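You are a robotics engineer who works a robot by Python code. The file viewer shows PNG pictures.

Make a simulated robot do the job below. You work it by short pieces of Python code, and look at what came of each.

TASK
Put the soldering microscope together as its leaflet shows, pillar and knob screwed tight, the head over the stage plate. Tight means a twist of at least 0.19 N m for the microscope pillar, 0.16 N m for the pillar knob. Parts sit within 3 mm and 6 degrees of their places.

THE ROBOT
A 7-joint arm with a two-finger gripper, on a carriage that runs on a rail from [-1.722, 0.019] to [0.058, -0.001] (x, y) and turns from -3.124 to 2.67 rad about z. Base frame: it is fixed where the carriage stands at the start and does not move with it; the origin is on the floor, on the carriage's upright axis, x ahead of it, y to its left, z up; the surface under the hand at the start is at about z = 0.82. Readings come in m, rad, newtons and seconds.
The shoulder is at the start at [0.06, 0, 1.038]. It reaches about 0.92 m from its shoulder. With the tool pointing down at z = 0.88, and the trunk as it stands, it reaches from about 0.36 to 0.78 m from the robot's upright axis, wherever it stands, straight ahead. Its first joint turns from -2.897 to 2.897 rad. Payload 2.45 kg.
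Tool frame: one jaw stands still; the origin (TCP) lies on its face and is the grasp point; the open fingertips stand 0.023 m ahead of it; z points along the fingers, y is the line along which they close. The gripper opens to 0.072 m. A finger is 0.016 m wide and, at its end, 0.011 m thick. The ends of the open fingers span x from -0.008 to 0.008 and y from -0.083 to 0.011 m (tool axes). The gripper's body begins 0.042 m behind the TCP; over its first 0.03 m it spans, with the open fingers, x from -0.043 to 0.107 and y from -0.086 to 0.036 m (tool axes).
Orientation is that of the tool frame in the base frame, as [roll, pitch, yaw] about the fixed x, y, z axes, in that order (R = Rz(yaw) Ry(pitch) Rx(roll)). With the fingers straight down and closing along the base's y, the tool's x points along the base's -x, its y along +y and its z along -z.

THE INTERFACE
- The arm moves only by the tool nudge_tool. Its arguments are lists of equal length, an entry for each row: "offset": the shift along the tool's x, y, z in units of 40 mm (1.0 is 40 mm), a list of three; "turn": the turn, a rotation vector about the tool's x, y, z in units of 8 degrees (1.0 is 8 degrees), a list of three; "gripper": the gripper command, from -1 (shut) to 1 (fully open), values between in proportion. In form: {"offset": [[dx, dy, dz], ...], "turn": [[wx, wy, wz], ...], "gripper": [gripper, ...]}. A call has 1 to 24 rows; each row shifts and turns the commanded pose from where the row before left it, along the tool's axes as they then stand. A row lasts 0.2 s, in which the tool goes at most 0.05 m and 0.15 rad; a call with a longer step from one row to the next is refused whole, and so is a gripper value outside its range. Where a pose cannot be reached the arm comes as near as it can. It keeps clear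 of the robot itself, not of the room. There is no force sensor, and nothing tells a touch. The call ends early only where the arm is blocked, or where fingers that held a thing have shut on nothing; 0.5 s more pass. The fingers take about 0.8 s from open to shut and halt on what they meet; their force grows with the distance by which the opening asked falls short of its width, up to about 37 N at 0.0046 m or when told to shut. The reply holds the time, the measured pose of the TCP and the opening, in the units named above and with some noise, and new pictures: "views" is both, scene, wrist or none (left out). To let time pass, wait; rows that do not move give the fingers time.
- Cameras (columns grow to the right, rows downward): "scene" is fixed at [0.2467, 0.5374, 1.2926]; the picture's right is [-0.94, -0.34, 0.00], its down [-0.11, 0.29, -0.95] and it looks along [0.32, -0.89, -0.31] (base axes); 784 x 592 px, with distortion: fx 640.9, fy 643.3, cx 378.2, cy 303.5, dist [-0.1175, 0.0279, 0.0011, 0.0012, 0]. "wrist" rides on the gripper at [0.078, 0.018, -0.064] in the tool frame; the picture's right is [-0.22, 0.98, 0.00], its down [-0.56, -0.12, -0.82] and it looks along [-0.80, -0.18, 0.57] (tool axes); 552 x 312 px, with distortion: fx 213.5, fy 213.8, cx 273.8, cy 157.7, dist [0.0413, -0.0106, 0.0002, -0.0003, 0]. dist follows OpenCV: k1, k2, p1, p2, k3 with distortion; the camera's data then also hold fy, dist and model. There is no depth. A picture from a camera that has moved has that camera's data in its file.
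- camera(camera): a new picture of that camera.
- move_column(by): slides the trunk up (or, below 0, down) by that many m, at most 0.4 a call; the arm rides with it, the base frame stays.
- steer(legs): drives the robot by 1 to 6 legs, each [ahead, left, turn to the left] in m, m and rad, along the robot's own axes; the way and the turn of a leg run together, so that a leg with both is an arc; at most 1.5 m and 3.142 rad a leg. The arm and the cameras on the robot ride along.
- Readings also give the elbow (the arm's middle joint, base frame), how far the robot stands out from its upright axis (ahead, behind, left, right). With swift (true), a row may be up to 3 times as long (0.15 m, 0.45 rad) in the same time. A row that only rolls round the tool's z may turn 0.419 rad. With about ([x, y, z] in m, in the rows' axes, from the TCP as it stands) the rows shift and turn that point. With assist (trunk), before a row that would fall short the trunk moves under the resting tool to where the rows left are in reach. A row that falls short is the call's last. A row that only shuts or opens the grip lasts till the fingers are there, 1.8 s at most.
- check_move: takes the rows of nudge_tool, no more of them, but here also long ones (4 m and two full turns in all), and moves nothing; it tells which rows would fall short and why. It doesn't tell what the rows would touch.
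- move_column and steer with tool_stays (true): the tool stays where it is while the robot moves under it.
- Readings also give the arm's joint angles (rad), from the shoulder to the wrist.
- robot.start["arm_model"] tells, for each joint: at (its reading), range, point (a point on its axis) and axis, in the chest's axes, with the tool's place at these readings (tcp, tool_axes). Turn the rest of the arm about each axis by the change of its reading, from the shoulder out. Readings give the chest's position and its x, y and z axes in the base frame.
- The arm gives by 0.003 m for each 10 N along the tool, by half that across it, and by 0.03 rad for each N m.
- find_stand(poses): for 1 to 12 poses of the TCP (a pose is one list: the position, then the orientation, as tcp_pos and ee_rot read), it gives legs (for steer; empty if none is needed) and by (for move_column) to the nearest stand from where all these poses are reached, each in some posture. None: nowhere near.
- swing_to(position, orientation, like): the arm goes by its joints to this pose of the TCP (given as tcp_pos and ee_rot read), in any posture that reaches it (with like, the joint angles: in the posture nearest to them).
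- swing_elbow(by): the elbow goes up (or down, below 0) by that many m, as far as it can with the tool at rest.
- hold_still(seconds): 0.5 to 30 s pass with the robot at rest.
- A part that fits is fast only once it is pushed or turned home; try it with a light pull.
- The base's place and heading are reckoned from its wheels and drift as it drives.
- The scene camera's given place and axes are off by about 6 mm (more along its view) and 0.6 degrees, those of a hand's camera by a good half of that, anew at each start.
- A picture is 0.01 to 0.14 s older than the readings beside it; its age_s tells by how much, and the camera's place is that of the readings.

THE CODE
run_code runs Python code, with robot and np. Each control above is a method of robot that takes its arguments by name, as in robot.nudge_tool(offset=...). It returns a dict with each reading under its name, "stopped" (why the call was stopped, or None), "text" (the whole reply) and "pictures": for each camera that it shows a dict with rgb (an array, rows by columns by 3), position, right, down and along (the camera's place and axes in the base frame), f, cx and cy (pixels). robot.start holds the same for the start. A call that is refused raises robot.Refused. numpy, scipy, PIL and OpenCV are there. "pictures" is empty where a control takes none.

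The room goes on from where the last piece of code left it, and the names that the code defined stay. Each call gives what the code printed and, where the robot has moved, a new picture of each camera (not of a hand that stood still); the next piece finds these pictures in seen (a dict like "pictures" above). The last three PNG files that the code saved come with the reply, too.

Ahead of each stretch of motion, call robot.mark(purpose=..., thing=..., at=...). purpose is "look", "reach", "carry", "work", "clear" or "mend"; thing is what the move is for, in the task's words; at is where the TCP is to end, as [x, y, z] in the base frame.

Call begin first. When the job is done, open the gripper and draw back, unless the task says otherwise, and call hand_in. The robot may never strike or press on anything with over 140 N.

Request:
begin()

```text
The code runs in /workdir/runs/start0.
clock: 0.0
tcp_pos: [0.1767, -0.3929, 1.1445]
ee_rot: [3.141, 0.002, 3.14]
opening: 0.0721
joint angles: [0.831, 0.18, -0.522, 1.861, -0.274, 1.33, -1.761]
elbow: [0.1171, -0.0892, 1.4316]
trunk travel left (down, up): [-0.521, 0.069]
robot x, y, heading: [-0.0025, -0.0012, 0.003]
stands out: [0.27, 1.933, 0.218, 0.48]
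chest position: [-0.0005, 0.0008, 1.0381]
chest axes: [[1.0, 0.0, 0.0], [0.0, 1.0, 0.0], [0.0, 0.0, 1.0]]
at 0 s; pictures: scene, wrist
```

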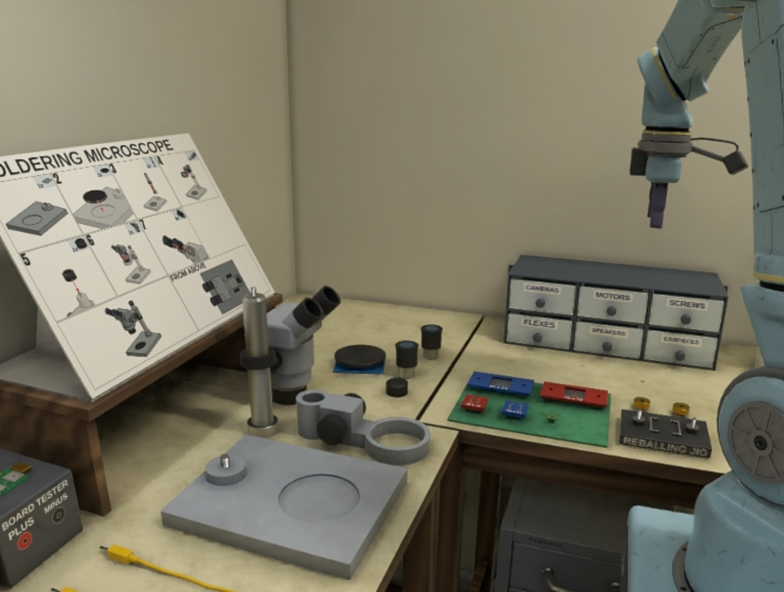

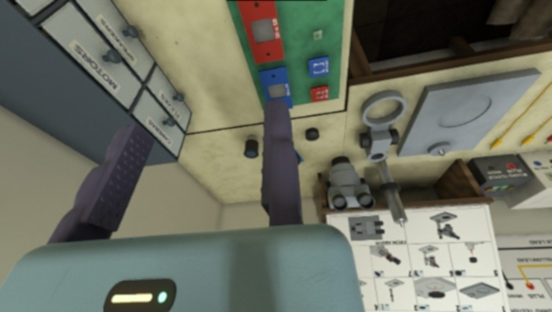

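```python
from PIL import Image
import cv2
s=robot.start
print(s.keys())
print(s['arm_model'])
for k,v in s['pictures'].items():
    print(k,{a:b for a,b in v.items() if a!='rgb'})
imgs=[robot.camera(camera='scene') for i in range(8)]
print(imgs[0].keys(), imgs[0]['text'])
avg=np.mean([i['pictures']['scene']['rgb'].astype(float) for i in imgs],axis=0)
S0=avg.astype(np.uint8)
def crop(im,x0,y0,x1,y1,k,name):
    c=im[y0:y1,x0:x1]
    c=cv2.resize(c,None,fx=k,fy=k,interpolation=cv2.INTER_CUBIC)
    Image.fromarray(c).save(name)
crop(S0,0,120,290,410,4,'leaf.png')
crop(S0,150,270,470,590,4,'parts.png')
```

```text
dict_keys(['stopped', 'text', 'clock', 'tcp_pos', 'ee_rot', 'opening', 'joint angles', 'elbow', 'trunk travel left (down, up)', 'robot x, y, heading', 'stands out', 'chest position', 'chest axes', 'pictures', 'arm_model'])
{'at': [0.83008, 0.17994, -0.52116, 1.86, -0.27471, 1.32942, -1.76034], 'range': [[-2.86234, 2.86234], [-1.46608, 2.05949], [-2.56563, 2.56563], [0.03491, 2.56563], [-2.86234, 2.86234], [-2.86234, 2.86234], [-3.00197, 3.00197]], 'point': [[0.06, 0.0, -0.1684], [0.06, 0.0, 0.0], [0.0747, -0.0161, 0.1198], [0.117, -0.0906, 0.3934], [0.1409, -0.1981, 0.3832], [0.1773, -0.3937, 0.2886], [0.1773, -0.3937, 0.2186]], 'axis': [[0.0, 0.0, -1.0], [0.738, 0.6748, 0.0], [0.1208, -0.1321, 0.9838], [0.9706, 0.2238, -0.0891], [0.1653, -0.8879, -0.4294], [0.8504, -0.1632, -0.5001], [0.0, 0.0, -1.0]], 'slides': [False, False, False, False, False, False, False], 'tcp': [0.1773, -0.3938, 0.107], 'tool_axes': [[-1.0, 0.0, 0.0], [0.0, 1.0, 0.0], [0.0, 0.0, -1.0]]}
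scene {'position': array([0.2467, 0.5374, 1.2926]), 'right': array([-0.94  , -0.3412,  0.    ]), 'down': array([-0.1057,  0.2913, -0.9508]), 'along': array([ 0.3244, -0.8937, -0.3099]), 'f': 640.9, 'cx': 378.2, 'cy': 303.5, 'fy': 643.3, 'dist': array([-0.1175,  0.0279,  0.0011,  0.0012,  0.    ]), 'model': 'radial', 'age_s': 0.037}
wrist {'position': array([ 0.0987, -0.377 ,  1.2081]), 'right': array([2.163e-01, 9.763e-01, 7.000e-04]), 'down': array([ 0.5605, -0.1246,  0.8187]), 'along': array([ 0.7995, -0.1766, -0.5742]), 'f': 213.5, 'cx': 273.8, 'cy': 157.7, 'fy': 213.8, 'dist': array([ 0.0413, -0.0106,  0.0002, -0.0003,  0.    ]), 'model': 'radial', 'age_s': 0.021}
dict_keys(['stopped', 'text', 'taken', 'pictures']) taken
at 0 s; pictures: leaf.png, parts.png
```

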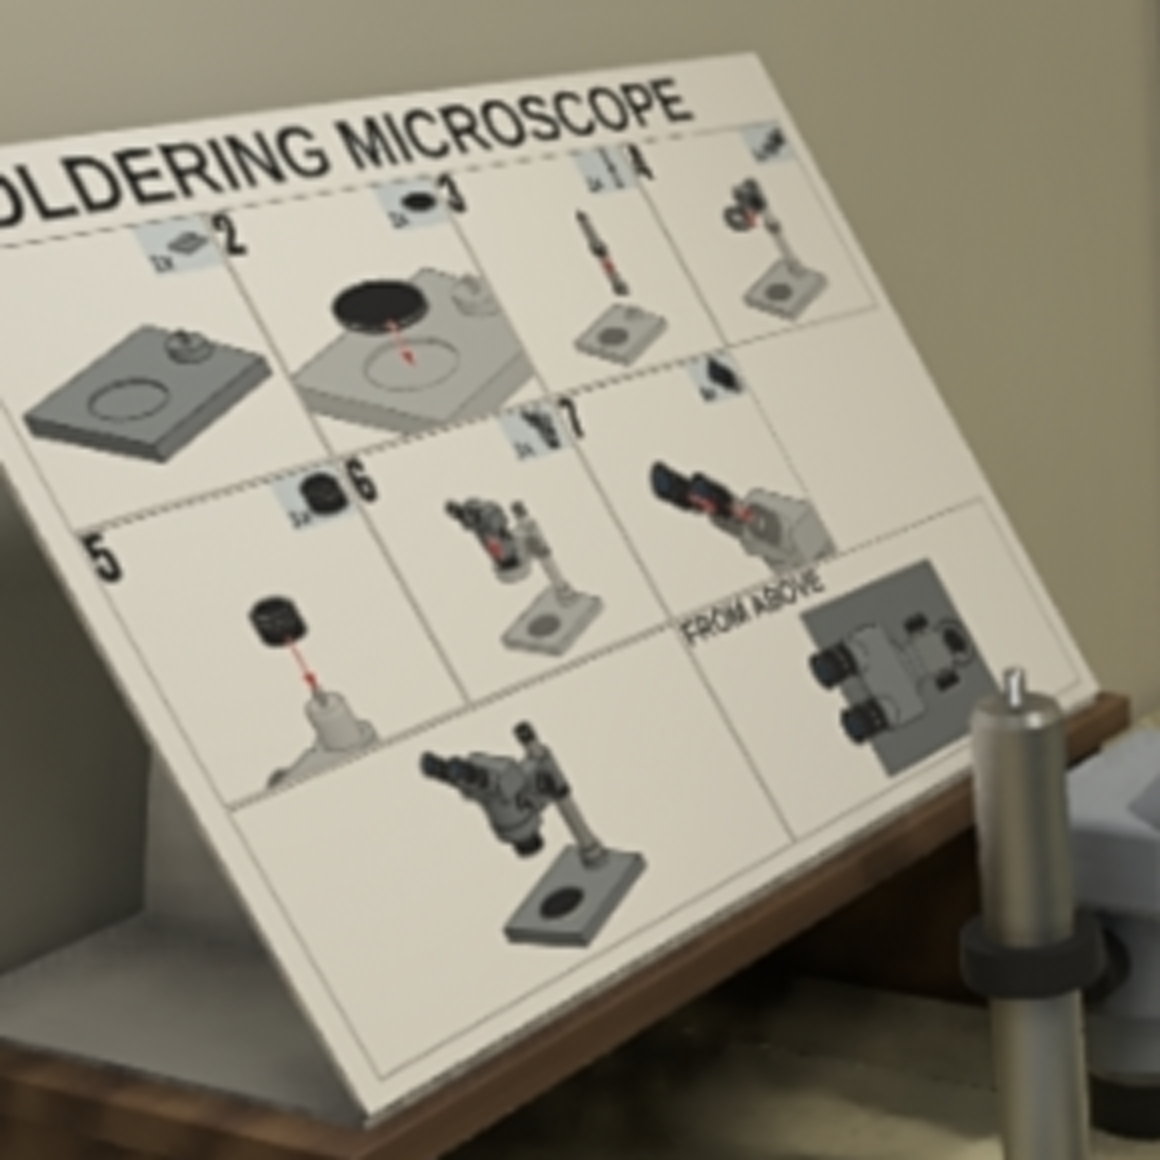

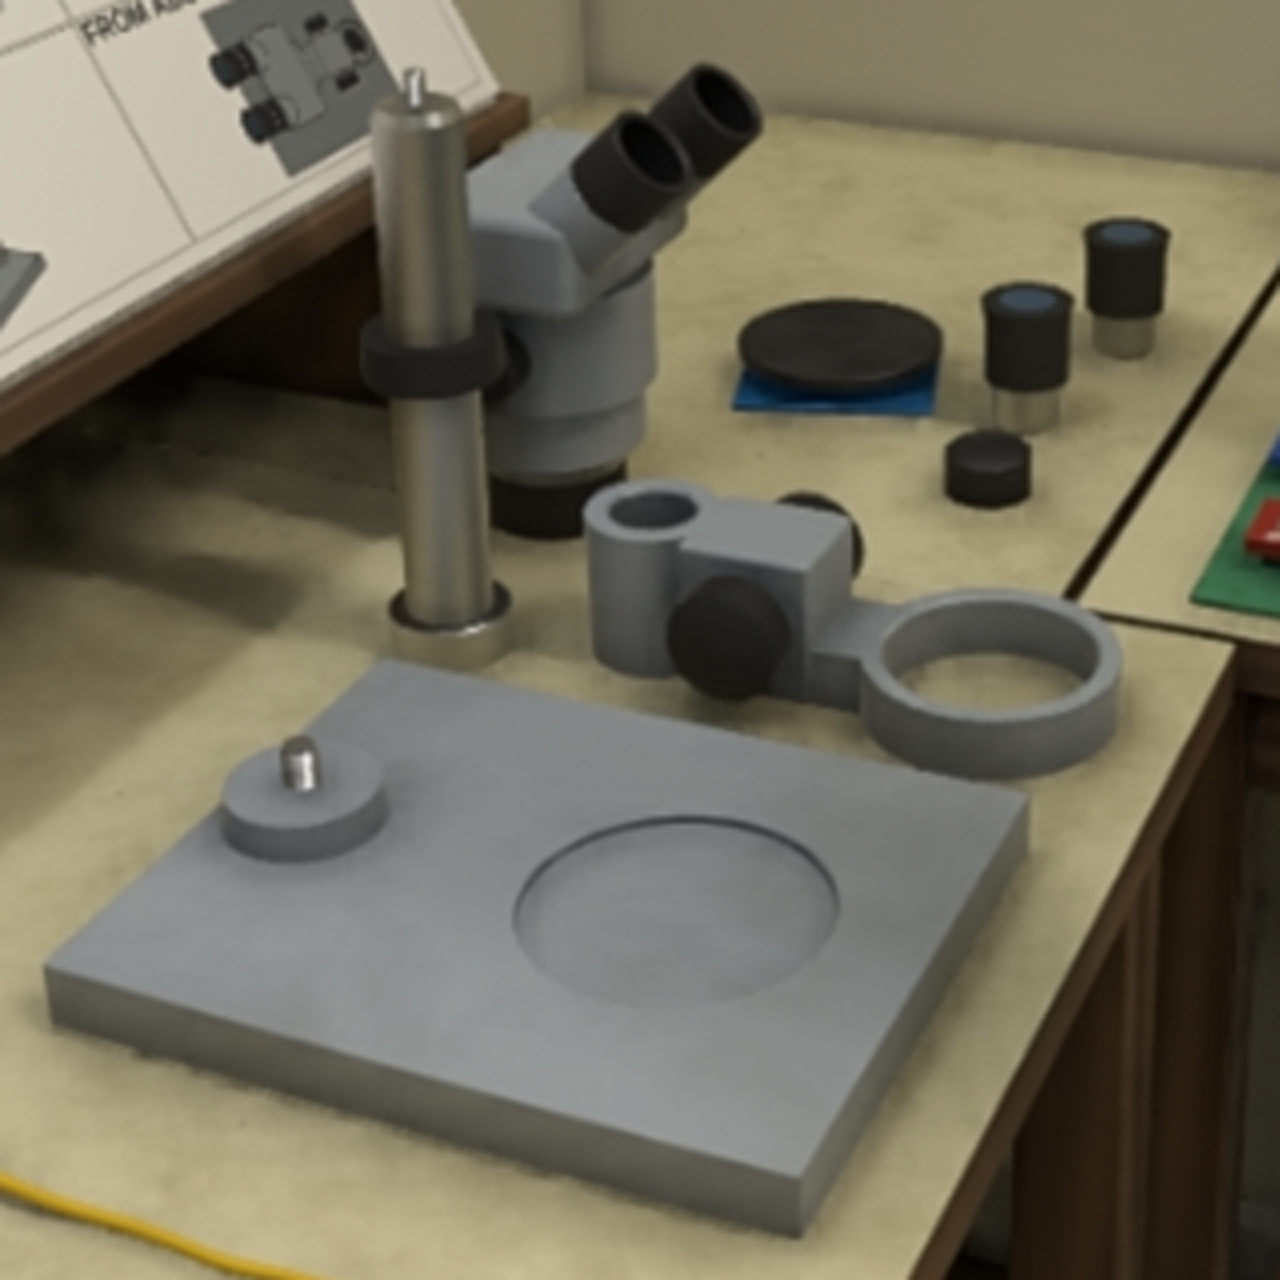

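```python
from scipy.spatial.transform import Rotation as Rot
from scipy.optimize import least_squares
np.set_printoptions(precision=4,suppress=True,linewidth=150)
def grab(cam,n=8):
    L=[robot.camera(camera=cam)['pictures'][cam] for i in range(n)]
    d=dict(L[-1])
    d['f32']=np.mean([l['rgb'].astype(np.float32) for l in L],axis=0)
    d['rgb']=np.clip(d['f32']+0.5,0,255).astype(np.uint8)
    for k in ['position','right','down','along']:
        d[k]=np.mean([l[k] for l in L],axis=0)
    return d
S0=grab('scene',24); W0=grab('wrist',24)
src=np.float32([[-28,160],[189,133],[275,293],[92,399]])
# find top-left by intersecting
def inter(a,b,c,d):
    h=lambda p:np.array([p[0],p[1],1.])
    x=np.cross(np.cross(h(a),h(b)),np.cross(h(c),h(d))); return x[:2]/x[2]
tl=inter([189,133],[0,155],[92,399],[0,239]); print(tl)
src[0]=tl
H=cv2.getPerspectiveTransform(src,np.float32([[0,0],[1400,0],[1400,1300],[0,1300]]))
Image.fromarray(cv2.warpPerspective(S0['rgb'],H,(1400,1300),flags=cv2.INTER_LANCZOS4)).save('leaf.png')
crop(W0['rgb'],230,60,552,312,4,'w.png')
```

```text
[-45.27   160.2695]
at 0 s; pictures: leaf.png, w.png
```

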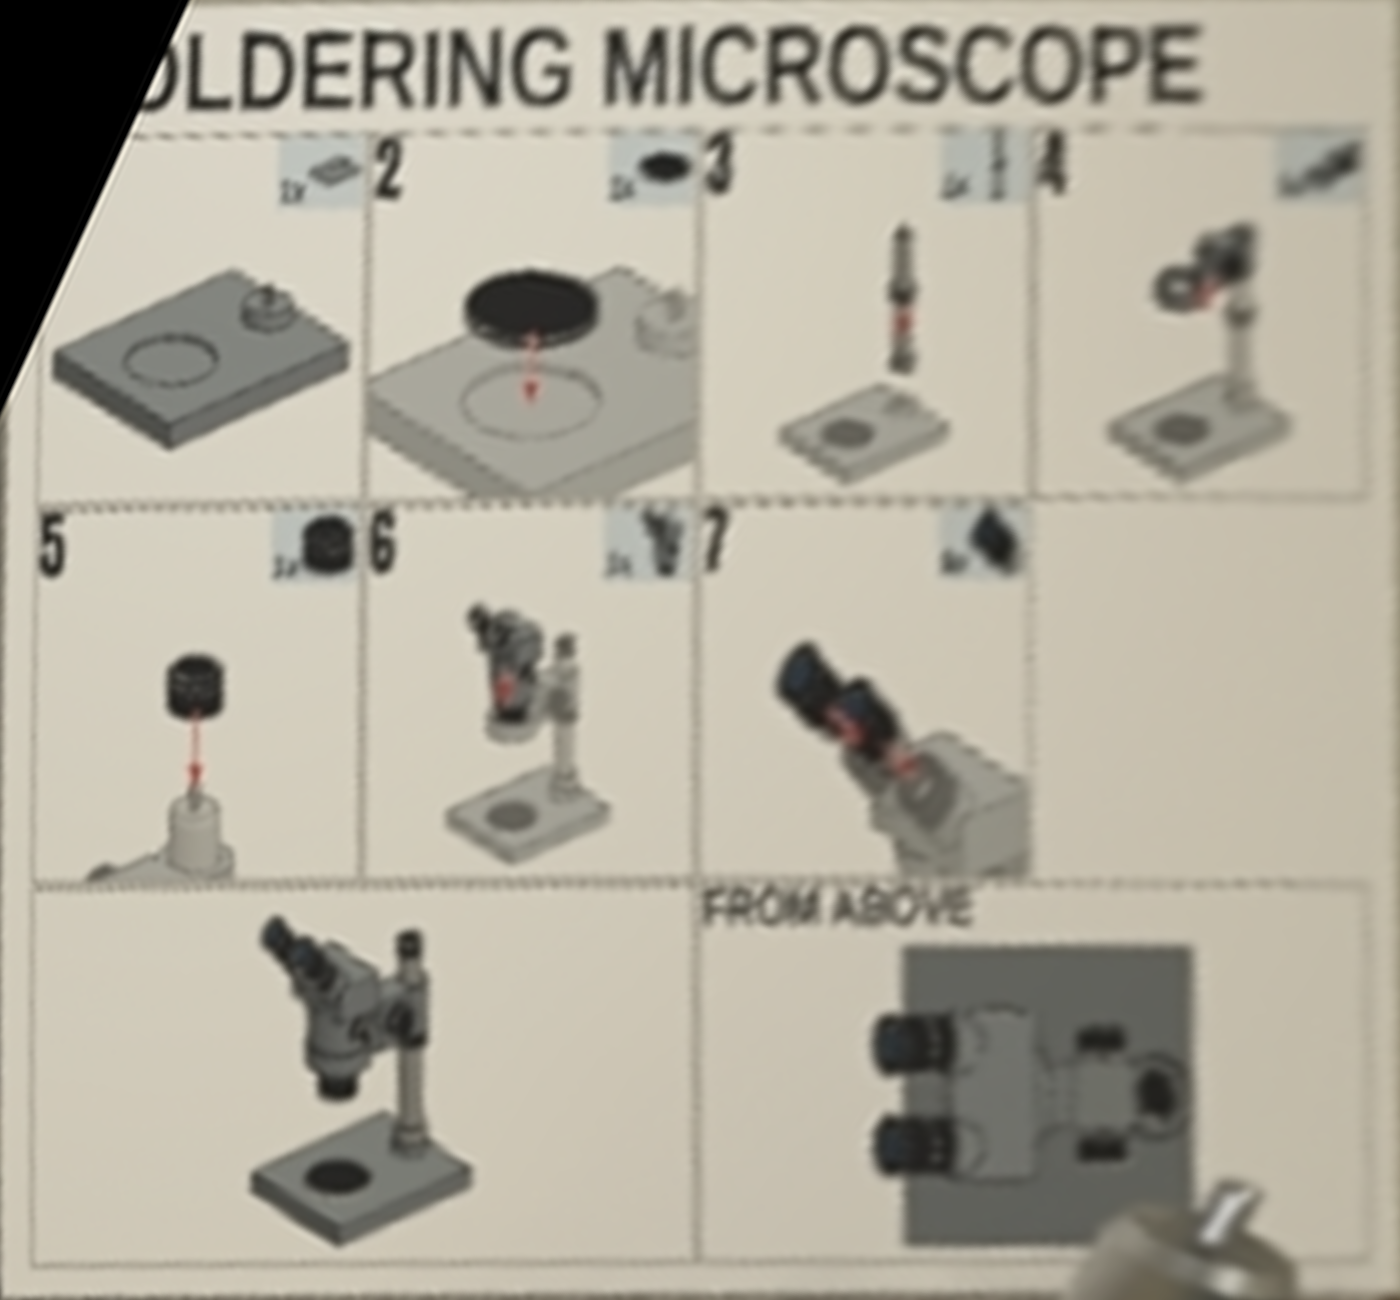

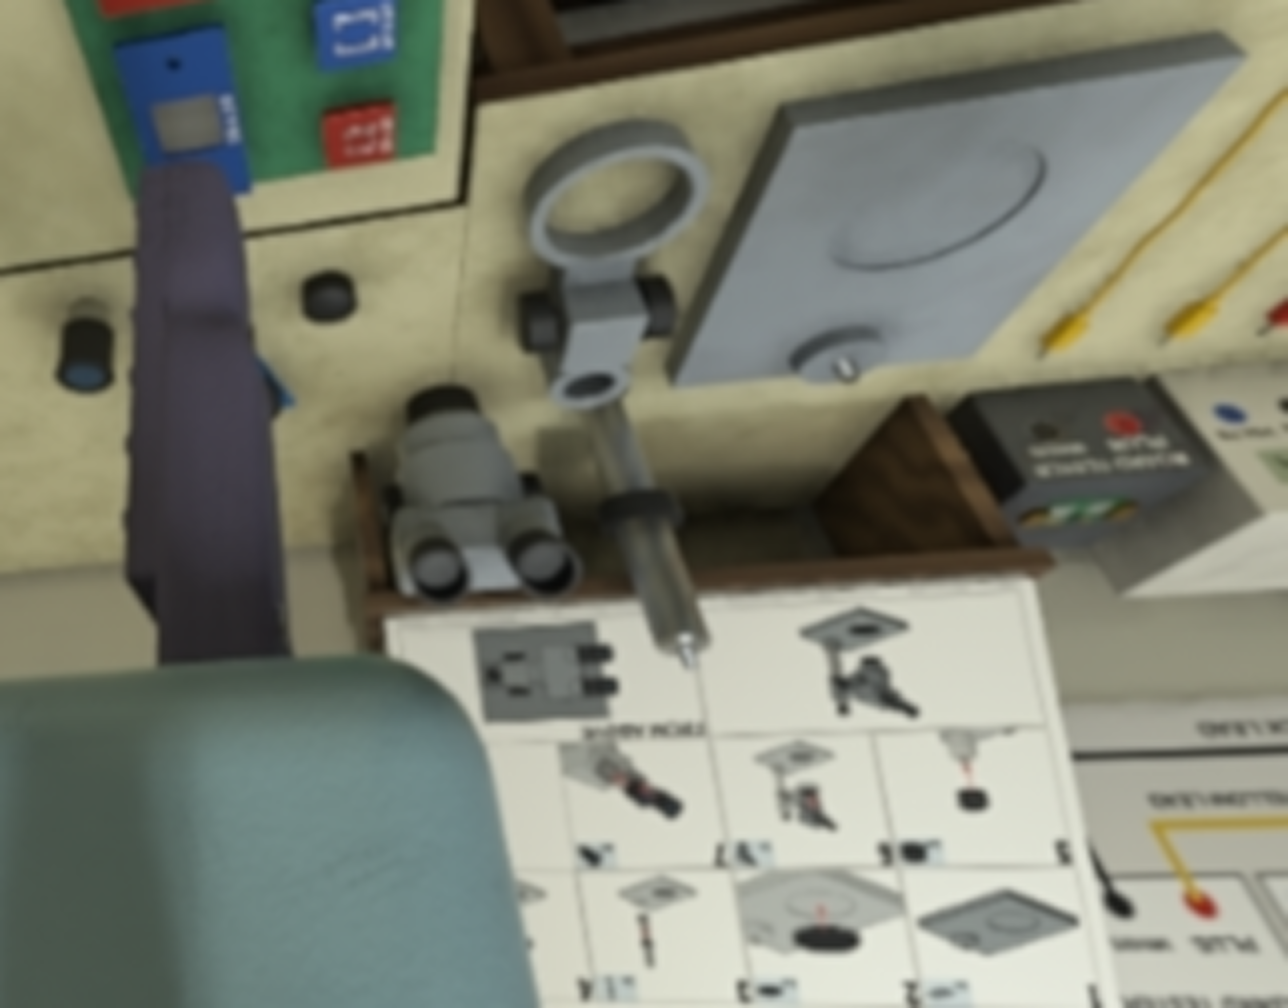

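```python
def K_(c): return np.array([[c['f'],0,c['cx']],[0,c['fy'],c['cy']],[0,0,1.]])
def Rc(c):
    M=np.array([c['right'],c['down'],c['along']],float).T
    U,_,V=np.linalg.svd(M); return U@V
def ray(c,uv):
    uv=np.array(uv,float).reshape(-1,1,2)
    p=cv2.undistortPointsIter(uv,K_(c),np.array(c['dist'],float),None,None,(cv2.TERM_CRITERIA_COUNT|cv2.TERM_CRITERIA_EPS,50,1e-10)).reshape(-1,2) if hasattr(cv2,'undistortPointsIter') else cv2.undistortPoints(uv,K_(c),np.array(c['dist'],float)).reshape(-1,2)
    d=np.c_[p,np.ones(len(p))]@Rc(c).T
    d/=np.linalg.norm(d,axis=1)[:,None]
    return d[0] if len(d)==1 else d
def proj(c,P):
    P=np.array(P,float); one=P.ndim==1; P=P.reshape(-1,3)
    q=(P-c['position'])@Rc(c)
    x=q[:,0]/q[:,2]; y=q[:,1]/q[:,2]; r2=x*x+y*y
    k1,k2,p1,p2,k3=c['dist']
    f=1+k1*r2+k2*r2**2+k3*r2**3
    xd=x*f+2*p1*x*y+p2*(r2+2*x*x); yd=y*f+p1*(r2+2*y*y)+2*p2*x*y
    o=np.c_[c['f']*xd+c['cx'],c['fy']*yd+c['cy']]
    return o[0] if one else o
def onz(c,uv,z):
    d=ray(c,uv); o=np.array(c['position'])
    if d.ndim==1: return o+d*(z-o[2])/d[2]
    return o+d*((z-o[2])/d[:,2])[:,None]
def tri(obs):
    A=np.zeros((3,3));b=np.zeros(3)
    for c,uv in obs:
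        d=ray(c,uv);M=np.eye(3)-np.outer(d,d);A+=M;b+=M@c['position']
    P=np.linalg.solve(A,b)
    return P,[np.round(proj(c,P)-uv,1) for c,uv in obs]
sp=lambda x,y:np.array([150+(x+.5)/4-.5,270+(y+.5)/4-.5])
wp=lambda x,y:np.array([230+(x+.5)/4-.5,60+(y+.5)/4-.5])
pairs={'base front-right top':((1027,795),(793,124)),'base front-left top':((802,1178),(1243,53)),'base back-right top':((384,658),(672,385)),'base back-left':((46,964),(972,356)),
'base front-left bottom':((802,1238),(1220,30)),'stud top':((299,745),(850,375)),'pillar stud top':((415,72),(690,664)),'ring centre top':((992,655),(620,203)),'sleeve top':((652,509),(590,386)),
'knob top':((988,450),(328,303)),'eyep far top':((1127,234),(87,375)),'tube near':((652,150),(548,565)),'tube far':((726,100),(438,572)),'table corner':((1233,643),(478,104)),'gap':((1068,600),(464,205))}
for k,(a,b) in pairs.items():
    print(k,*tri([(S0,sp(*a)),(W0,wp(*b))]))
for k,a in {'plate':(840,340),'ep1 bottom':(1027,420),'ep2 bottom':(1123,347),'knob b':(988,488),'pillar b':(452,645),'head b':(555,505),'base corner':(802,1238),'base corner2':(50,1020)}.items():
    print(k,onz(S0,sp(*a),0.82))
```

```text
base front-right top [ 0.4489 -0.132   0.8436] [array([2.3, 2.6]), array([-0.5,  2.2])]
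base front-left top [0.4502 0.0546 0.8434] [array([2. , 2.1]), array([-0.7,  1.6])]
base back-right top [ 0.684  -0.1342  0.8437] [array([1.7, 3.1]), array([-0.1,  1.7])]
base back-left [0.6856 0.0527 0.8446] [array([1.2, 2.1]), array([-0.1,  1. ])]
base front-left bottom [0.4501 0.0559 0.8254] [array([1.9, 2. ]), array([-0.6,  1.6])]
stud top [ 0.6564 -0.0405  0.8688] [array([1.7, 3.2]), array([-0.1,  1.7])]
pillar stud top [ 0.6881 -0.1843  1.0416] [array([0.6, 2.4]), array([0.2, 1.4])]
ring centre top [ 0.485  -0.207   0.8458] [array([2.3, 3. ]), array([-0.3,  2.4])]
sleeve top [ 0.6161 -0.2098  0.8788] [array([1.3, 2.3]), array([-0.1,  1.4])]
knob top [ 0.5416 -0.3728  0.8408] [array([1.9, 3. ]), array([-0.1,  2.2])]
eyep far top [ 0.5288 -0.5322  0.8819] [array([1.2, 2.2]), array([-0. ,  1.8])]
tube near [ 0.6363 -0.2608  0.9942] [array([1.2, 3.3]), array([0.1, 2.1])]
tube far [ 0.6358 -0.3263  0.9937] [array([1.1, 3.4]), array([0. , 2.2])]
table corner [ 0.4168 -0.2834  0.8236] [array([2.3, 2.4]), array([-0.3,  2.4])]
gap [ 0.4825 -0.2876  0.8281] [array([1.5, 1.9]), array([-0.1,  1.6])]
plate [ 0.6675 -0.5177  0.82  ]
ep1 bottom [ 0.5556 -0.4604  0.82  ]
ep2 bottom [ 0.5379 -0.5555  0.82  ]
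knob b [ 0.5502 -0.3894  0.82  ]
pillar b [ 0.6953 -0.1942  0.82  ]
head b [ 0.7135 -0.3122  0.82  ]
base corner [0.4554 0.0483 0.82  ]
base corner2 [0.6956 0.0451 0.82  ]
at 0 s; pictures: none, as the robot has not moved
```

```python
def zoom(c,x0,y0,x1,y1,k,name,gamma=1.0,pts=None,grid=True,lines=None):
    im=c['f32'] if 'f32' in c else c['rgb'].astype(np.float32)
    x0=max(0,int(x0));y0=max(0,int(y0));x1=min(im.shape[1],int(x1));y1=min(im.shape[0],int(y1))
    a=cv2.resize(im[y0:y1,x0:x1],None,fx=k,fy=k,interpolation=cv2.INTER_CUBIC)
    a=(255*(np.clip(a,0,255)/255)**gamma).astype(np.uint8).copy()
    T=lambda p:(int(round((p[0]-x0+.5)*k-.5)),int(round((p[1]-y0+.5)*k-.5)))
    if grid:
        st=10 if k>=6 else 20
        for x in range((x0//st+1)*st,x1,st):
            X=T((x,0))[0]; cv2.line(a,(X,0),(X,8),(255,255,0),1); cv2.putText(a,str(x),(X-14,22),0,0.45,(255,255,0),1)
        for y in range((y0//st+1)*st,y1,st):
            Y=T((0,y))[1]; cv2.line(a,(0,Y),(8,Y),(255,255,0),1); cv2.putText(a,str(y),(10,Y+5),0,0.45,(255,255,0),1)
    cols=[(255,0,0),(0,255,0),(0,200,255),(255,0,255),(255,255,0)]
    if pts is not None:
        for p in np.array(pts).reshape(-1,2): cv2.circle(a,T(p),2,(255,0,0),-1)
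    if lines is not None:
        for i,L in enumerate(lines):
            for p in np.array(L).reshape(-1,2):
                if np.all(np.abs(p)<3000): cv2.circle(a,T(p),1,cols[i%5],-1)
    if name: Image.fromarray(a).save(name)
    return a
S0=grab('scene',40)
zoom(S0,325,315,450,405,11,'a.png',0.6)
zoom(S0,610,90,770,240,7,'b.png',0.7)
zoom(W0,0,0,552,312,2.5,'c.png',0.7);
```

```text
at 0 s; pictures: a.png, b.png, c.png
```

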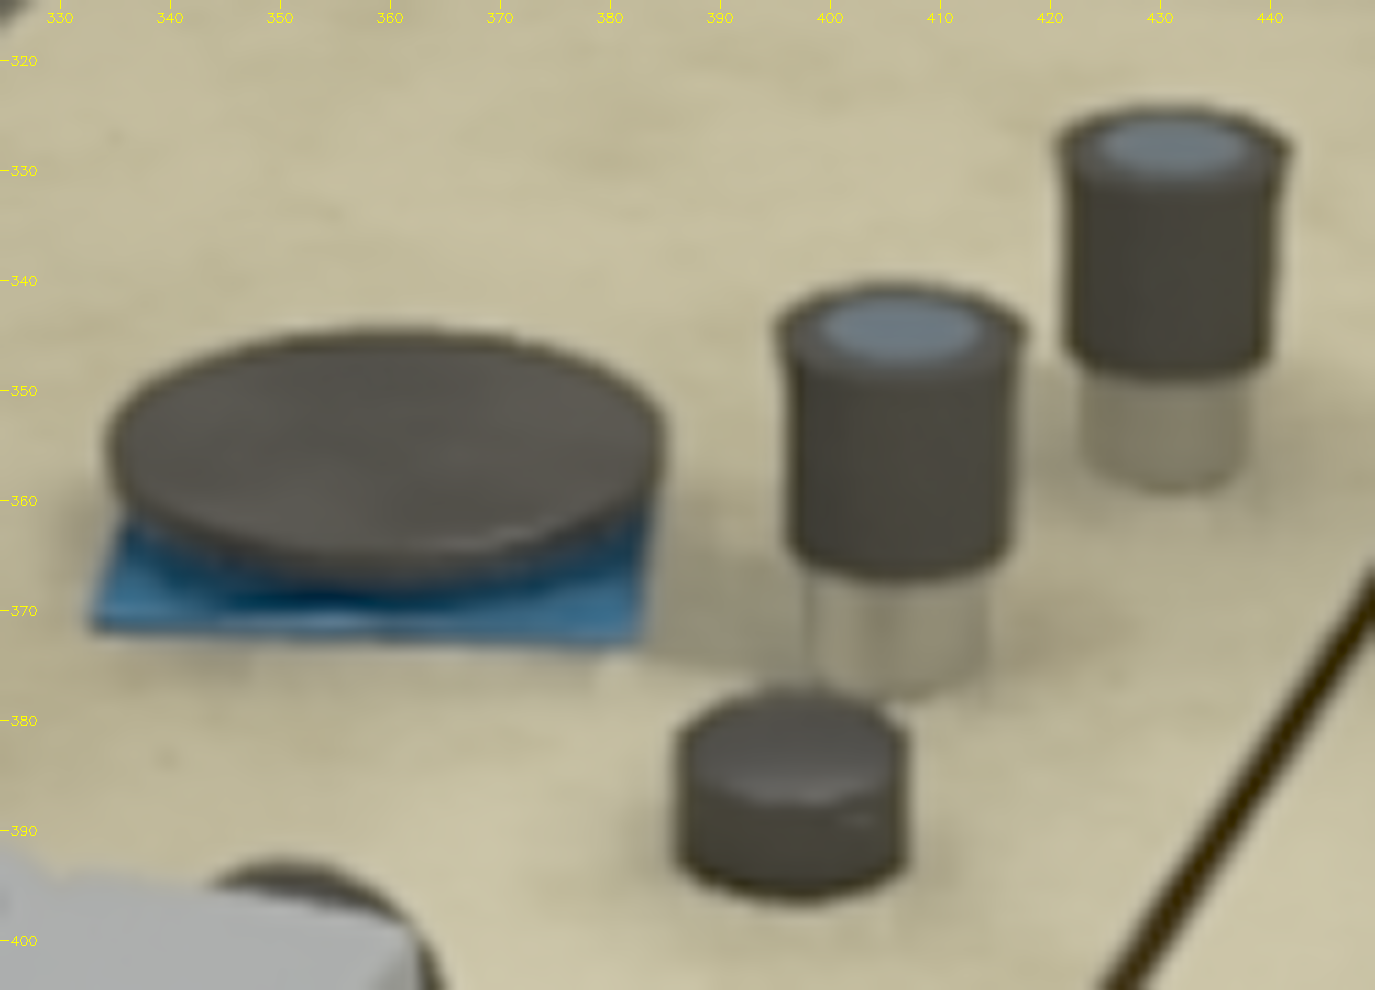

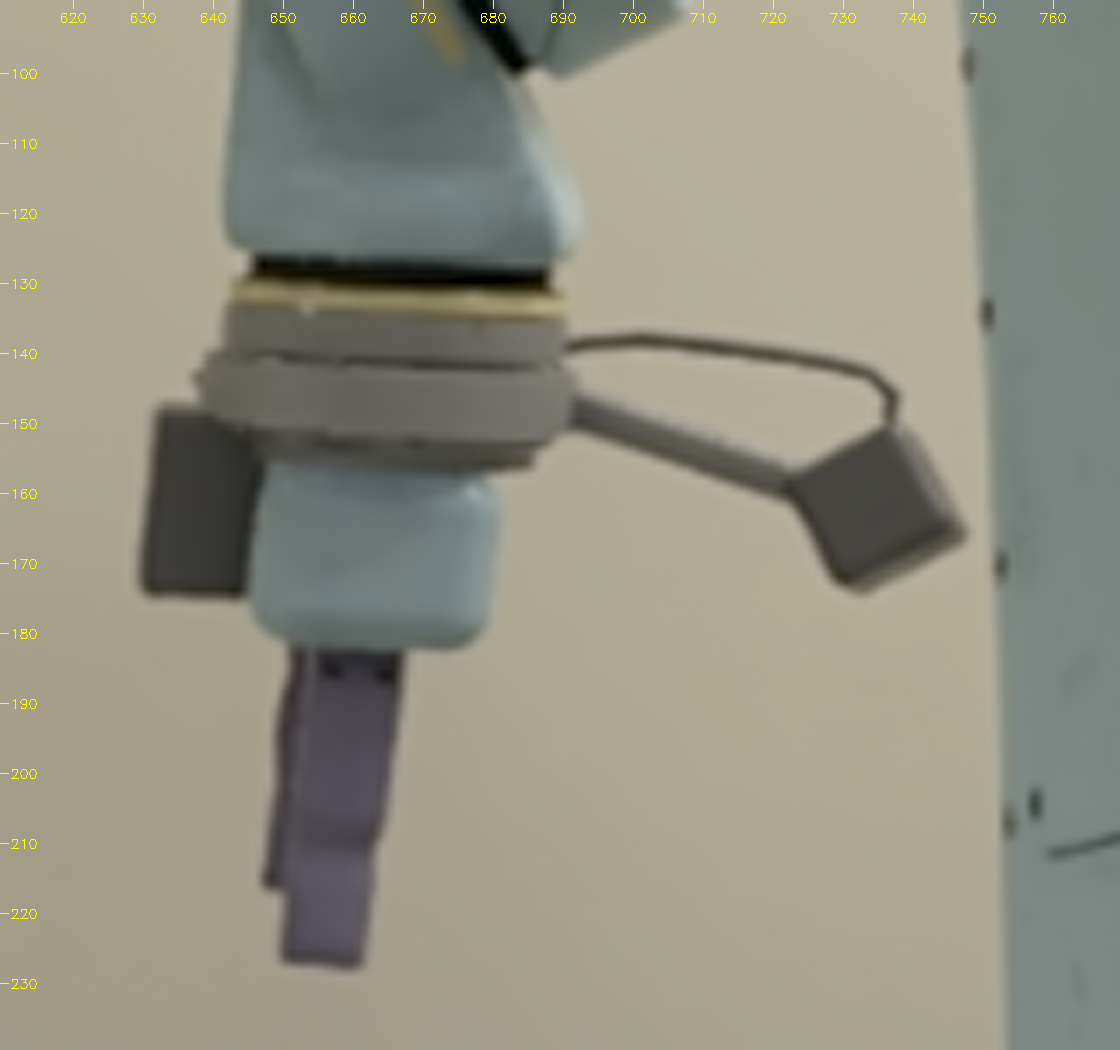

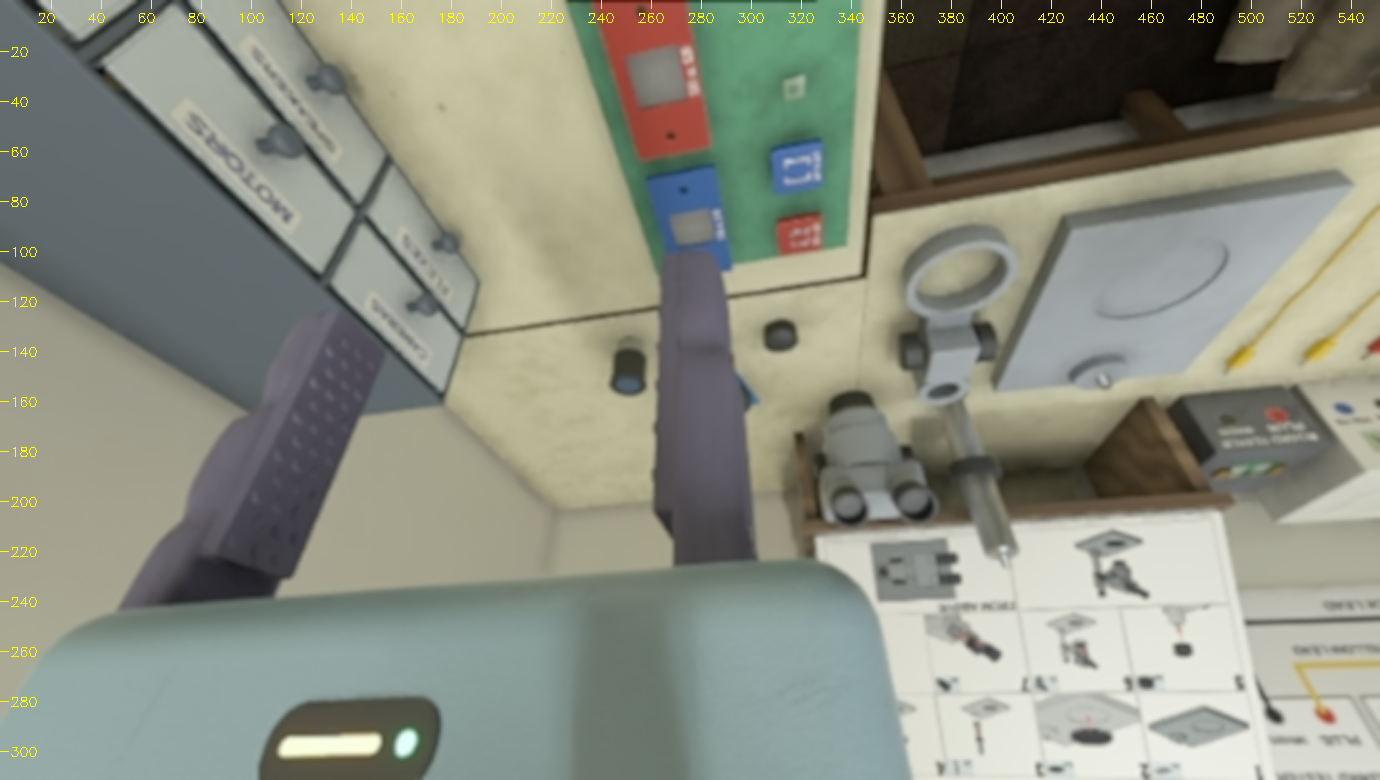

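```python
for z in (0.82,0.825):
    a=onz(S0,(332.7,372),z);b=onz(S0,(382.5,373.6),z);c=onz(S0,(336,361.5),z);d=onz(S0,(384.3,361),z)
    print(a,b,c,d,np.linalg.norm(a-b))
print(tri([(S0,(332.7,371.5)),(W0,(303,160.5))]))
for z in (0.83,0.84,0.85,0.86):
    P=onz(S0,[(334.2,354.5),(385,354.5),(360,344.3),(360,365)],z); print(z,P.mean(0),np.linalg.norm(P[0]-P[1]),np.linalg.norm(P[2]-P[3]))
zoom(W0,230,110,330,180,12,'a.png',0.7)
zoom(S0,225,275,365,445,8,'b.png',0.7);
print(robot.check_move(offset=[[-8,0,3]],turn=[[0,0,0]],gripper=[1]))
```

```text
[ 0.6833 -0.4259  0.82  ] [ 0.597  -0.4501  0.82  ] [ 0.6968 -0.4717  0.82  ] [ 0.6129 -0.5048  0.82  ] 0.0896604475056126
[ 0.6787 -0.4157  0.825 ] [ 0.5933 -0.4397  0.825 ] [ 0.692 -0.461  0.825] [ 0.609  -0.4938  0.825 ] 0.0887118604604835
(array([ 0.6734, -0.4083,  0.8259]), [array([1.1, 2.1]), array([-0. ,  1.3])])
0.83 [ 0.6588 -0.4966  0.83  ] 0.09527445160792192 0.10052771122886425
0.84 [ 0.6499 -0.4743  0.84  ] 0.09321490877160722 0.09835460895413742
0.85 [ 0.641  -0.4519  0.85  ] 0.09115536593529251 0.09618150667941078
0.86 [ 0.632  -0.4296  0.86  ] 0.08909582309897757 0.0940084044046839
{'stopped': None, 'text': 'every row is in reach', 'every row is in reach': '', 'pictures': {}}
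at 0 s; pictures: scene, wrist, a.png, b.png
```

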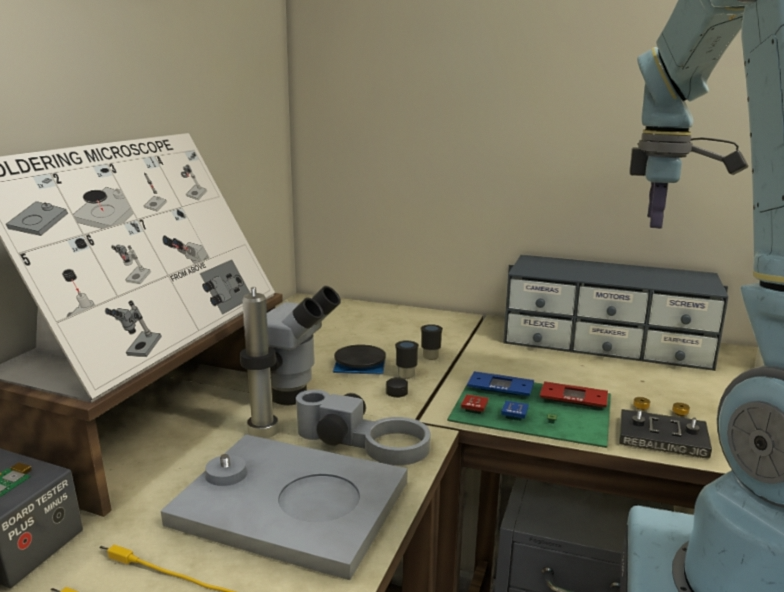

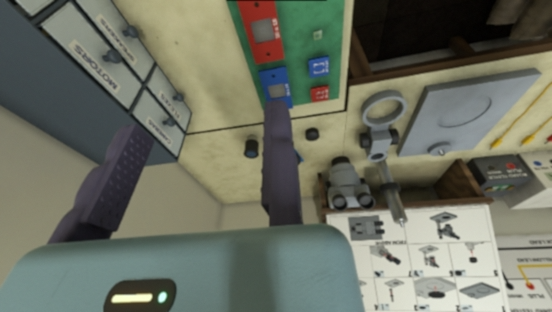

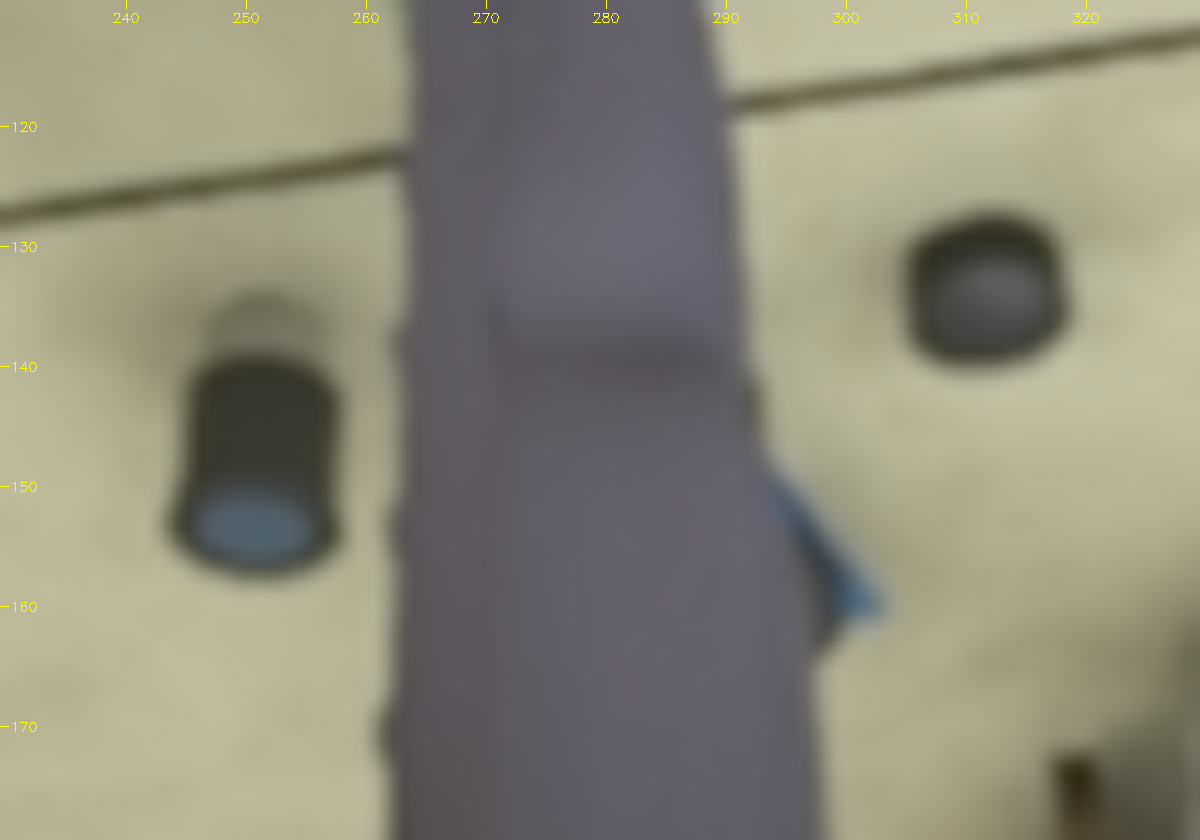

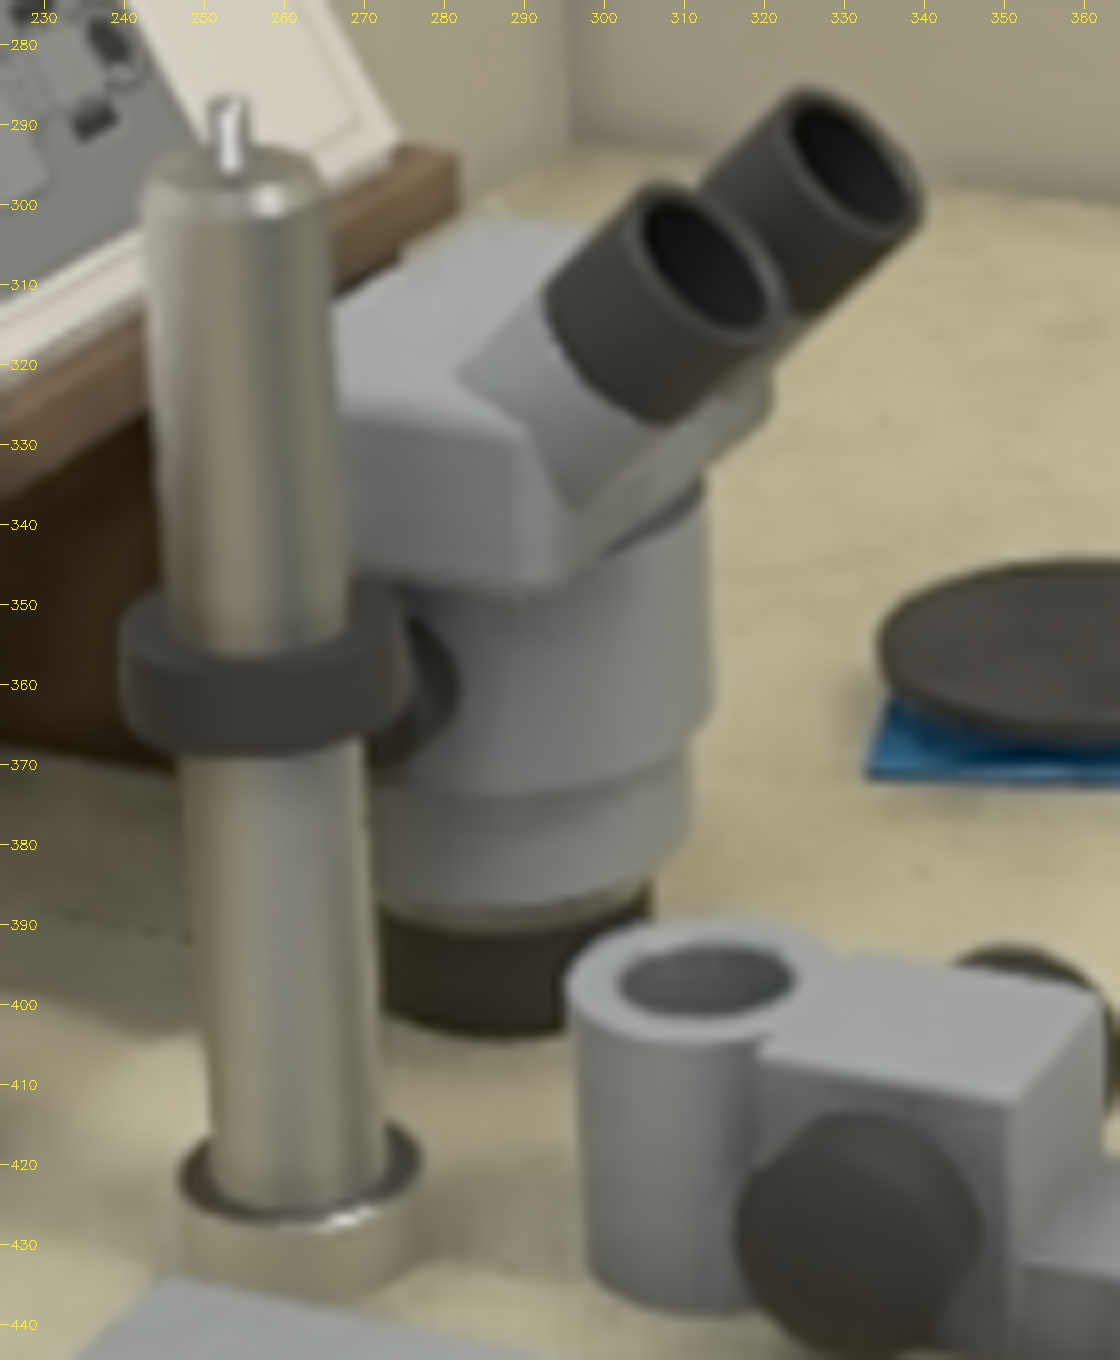

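```python
L=[robot.camera(camera='wrist')['pictures']['wrist'] for i in range(10)]
print(np.array([l['position'] for l in L])); print(np.array([l['right'] for l in L]))
for k,a in {'recess':[(513,915),(840,908),(690,816),(660,1008)]}.items():
    P=onz(S0,[sp(*p) for p in a],0.842); print(P)
# shelf
print('shelf corner L',tri([(S0,(92,405)),(W0,wp(1055,568))]))
print('shelf corner R',tri([(S0,(282,294)),(W0,wp(362,615))]))
print('leaf corner L',tri([(S0,(92,399)),(W0,wp(1032,578))]))
print('leaf corner R',tri([(S0,(274.5,292)),(W0,wp(385,622))]))
print(onz(S0,(189,133),1.2),onz(S0,(189,133),1.25))
for z in (0.83,0.84,0.85,0.86):
    P=onz(S0,[(334.2,354.5),(385,354.5),(360,344.3),(360,364.5)],z); c=P[:2].mean(0); r=np.linalg.norm(P[0]-P[1])/2
    Q=onz(W0,[(299.5,160),(298,163.5),(292.5,142.5)],z); print(z,r,np.linalg.norm(Q-c,axis=1))
```

```text
[[ 0.0987 -0.377   1.2081]
 [ 0.0987 -0.377   1.2081]
 [ 0.0987 -0.377   1.2081]
 [ 0.0987 -0.377   1.2081]
 [ 0.0987 -0.377   1.2081]
 [ 0.0987 -0.377   1.2081]
 [ 0.0987 -0.377   1.2081]
 [ 0.0987 -0.377   1.2081]
 [ 0.0987 -0.377   1.2081]
 [ 0.0987 -0.377   1.2081]]
[[0.2163 0.9763 0.0007]
 [0.2163 0.9763 0.0007]
 [0.2163 0.9763 0.0007]
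 [0.2163 0.9763 0.0007]
 [0.2163 0.9763 0.0007]
 [0.2163 0.9763 0.0007]
 [0.2163 0.9763 0.0007]
 [0.2163 0.9763 0.0007]
 [0.2163 0.9763 0.0007]
 [0.2163 0.9763 0.0007]]
[[ 0.5771 -0.0244  0.842 ]
 [ 0.4878 -0.0618  0.842 ]
 [ 0.55   -0.0911  0.842 ]
 [ 0.5176  0.0001  0.842 ]]
shelf corner L (array([0.749 , 0.0678, 0.9741]), [array([0.9, 2.4]), array([0.1, 1.1])])
shelf corner R (array([ 0.7506, -0.3759,  0.9719]), [array([0.3, 0.9]), array([-0. ,  0.6])])
leaf corner L (array([0.7577, 0.0584, 0.976 ]), [array([0.7, 1.9]), array([0.1, 0.9])])
leaf corner R (array([ 0.7553, -0.3597,  0.9783]), [array([0.5, 1.7]), array([0., 1.])])
[ 1.3666 -0.9932  1.2   ] [ 0.7619 -0.1667  1.25  ]
0.83 0.04763722580396096 [0.0785 0.0728 0.1175]
0.84 0.04660745438580361 [0.058  0.051  0.1095]
0.85 0.045577682967646256 [0.0391 0.0293 0.1051]
0.86 0.04454791154948878 [0.026  0.0091 0.1051]
at 0 s; pictures: none, as the robot has not moved
```

```python
from scipy.spatial.transform import Slerp
from scipy.ndimage import gaussian_filter1d, map_coordinates
D=np.deg2rad
Rz=lambda a:Rot.from_euler('z',a).as_matrix()
Ry=lambda a:Rot.from_euler('y',a).as_matrix()
Rx=lambda a:Rot.from_euler('x',a).as_matrix()
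rv=lambda M:Rot.from_matrix(M).as_rotvec()
ex=lambda v:Rot.from_rotvec(v).as_matrix()
A=lambda *a:np.array(a,float)
R0=np.diag([-1.,1,-1])
st={'P':A(0.1773,-0.3938,1.145),'R':R0.copy(),'g':1.0,'last':robot.start}
G=lambda w:float(np.clip(2*w/0.072-1,-1,1))
def path(wps,v=0.035,w=0.12,blend=0.02,start=None,ease=True):
    "wps: list of (P,R,g[,v]); returns poses, one for each row"
    P,R,g=start or (st['P'],st['R'],st['g'])
    Ps=[P];Qs=[Rot.from_matrix(R).as_quat()];gs=[g]
    sub=20
    for wp_ in wps:
        P2,R2,g2=wp_[:3]; vv=wp_[3] if len(wp_)>3 else v
        P2=P if P2 is None else np.array(P2,float); R2=R if R2 is None else R2; g2=g if g2 is None else g2
        r=rv(R.T@R2); T=max(np.linalg.norm(P2-P)/vv,np.linalg.norm(r)/w,0.2)
        n=int(np.ceil(T*sub))
        for i in range(1,n+1):
            t=i/n; Ps.append(P+(P2-P)*t); q=Rot.from_matrix(R@ex(r*t)).as_quat()
            Qs.append(q if q@Qs[-1]>0 else -q); gs.append(g+(g2-g)*t)
        P,R,g=P2,R2,g2
    X=np.c_[Ps,Qs,gs]
    k=int(sub*blend/0.02*1.5) if ease else 0
    if k>1:
        X=np.r_[np.repeat(X[:1],k,0),X,np.repeat(X[-1:],k,0)]
        X=np.array([np.convolve(X[:,j],np.ones(k+1)/(k+1),'valid') for j in range(8)]).T
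    n=max(1,int(np.ceil((len(X)-1)/sub)))
    out=[]
    for i in range(1,n+1):
        u=i/n*(len(X)-1); x=np.array([np.interp(u,np.arange(len(X)),X[:,j]) for j in range(8)])
        out.append((x[:3],Rot.from_quat(x[3:7]).as_matrix(),float(np.clip(x[7],-1,1))))
    return out
def rows(poses,start=None):
    P,R=start or (st['P'],st['R']); o=[];t=[];g=[]
    for P2,R2,g2 in poses:
        o.append((R.T@(P2-P)/0.04).tolist()); t.append((rv(R.T@R2)/D(8)).tolist()); g.append(g2); P,R=P2,R2
    return dict(offset=o,turn=t,gripper=g)
def meas(r): return np.array(r['tcp_pos']),Rot.from_euler('xyz',r['ee_rot']).as_matrix()
LOG=[]
def report(r,quiet=False):
    P,R=meas(r); st['last']=r; e=P-st['P']; er=rv(R@st['R'].T)
    LOG.append((st['P'].copy(),st['R'].copy(),{k:v for k,v in r.items() if k!='pictures'}))
    if not quiet: print('t',r['clock'],'P',P,'err mm',np.round(e*1e3,1),'mrad',np.round(er*1e3,1),'open',r['opening'],'q',r['joint angles'],'STOP '+str(r['stopped']) if r['stopped'] else '')
    return e,er
def run(poses,**kw):
    for i in range(0,len(poses),24):
        ch=poses[i:i+24]
        r=robot.nudge_tool(**rows(ch),**kw)
        st['P'],st['R'],st['g']=ch[-1][0].copy(),ch[-1][1].copy(),ch[-1][2]
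        report(r)
        if r['stopped'] or 'short' in r['text']:
            print(r['text']); raise RuntimeError('stopped')
    return r
def chk(wps):
    P,R=st['P'],st['R'];L=[]
    for w_ in wps:
        P=P if w_[0] is None else np.array(w_[0],float); R=R if w_[1] is None else w_[1]; L.append((P,R,st['g']))
    print(robot.check_move(**rows(L))['text'])
AM=robot.start['arm_model']; q0=np.array(AM['at']); QR=np.array(AM['range'])
def fk(q,chest=A(0,0,1.038)):
    R=np.eye(3);t=np.zeros(3);pts=[]
    for i in range(7):
        p=np.array(AM['point'][i]);a=np.array(AM['axis'][i]);a/=np.linalg.norm(a)
        pts.append(R@p+t+chest)
        Ri=ex(a*(q[i]-q0[i])); t=R@(p-Ri@p)+t; R=R@Ri
    return R@np.array(AM['tcp'])+t+chest,R@np.array(AM['tool_axes']).T,np.array(pts)
def ik(P,R,q,chest=A(0,0,1.038)):
    q=np.clip(np.array(q,float),QR[:,0]+1e-4,QR[:,1]-1e-4)
    def f(x):
        p,r,_=fk(x,chest); return np.r_[(p-P)*10,rv(r@R.T)*2,(x-q)*0.01]
    s=least_squares(f,q,bounds=(QR[:,0],QR[:,1])); return s.x,np.linalg.norm(s.fun[:6])
def side(az,pitch):
    "fingers point toward azimuth az, pitched down, fixed jaw underneath"
    z=A(np.cos(az)*np.cos(pitch),np.sin(az)*np.cos(pitch),-np.sin(pitch)); x=A(np.sin(az),-np.cos(az),0)
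    return np.c_[x,np.cross(z,x),z]
Rg=side(D(-50),D(35)); print(Rg)
Pg=A(0.645,-0.462,0.84)-0.046*A(np.cos(D(-50)),np.sin(D(-50)),0)-0.013*Rg[:,2]
chk([(Pg-0.08*Rg[:,2]+A(0,0,.06),Rg),(Pg,Rg)])
q=q0
for P,R,g in path([(Pg-0.08*Rg[:,2]+A(0,0,.06),Rg,1),(Pg,Rg,1)]):
    q,e=ik(P,R,q)
print(q,e,fk(q)[2])
print(Pg-0.08*Rg[:,2]+A(0,0,.06))
```

```text
[[-0.766  -0.3687  0.5265]
 [-0.6428  0.4394 -0.6275]
 [ 0.     -0.8192 -0.5736]]
every row is in reach
[ 0.3324  1.0524 -0.3947  1.6591  0.2794 -0.4928 -1.116 ] 1.8676438399296966e-06 [[ 0.06    0.      0.8696]
 [ 0.06    0.      1.038 ]
 [ 0.16   -0.0345  1.0983]
 [ 0.405  -0.1347  1.2084]
 [ 0.4616 -0.1976  1.1371]
 [ 0.5129 -0.3046  0.9515]
 [ 0.5498 -0.3485  0.9114]]
[ 0.5665 -0.3684  0.9533]
at 0 s; pictures: scene, wrist
```

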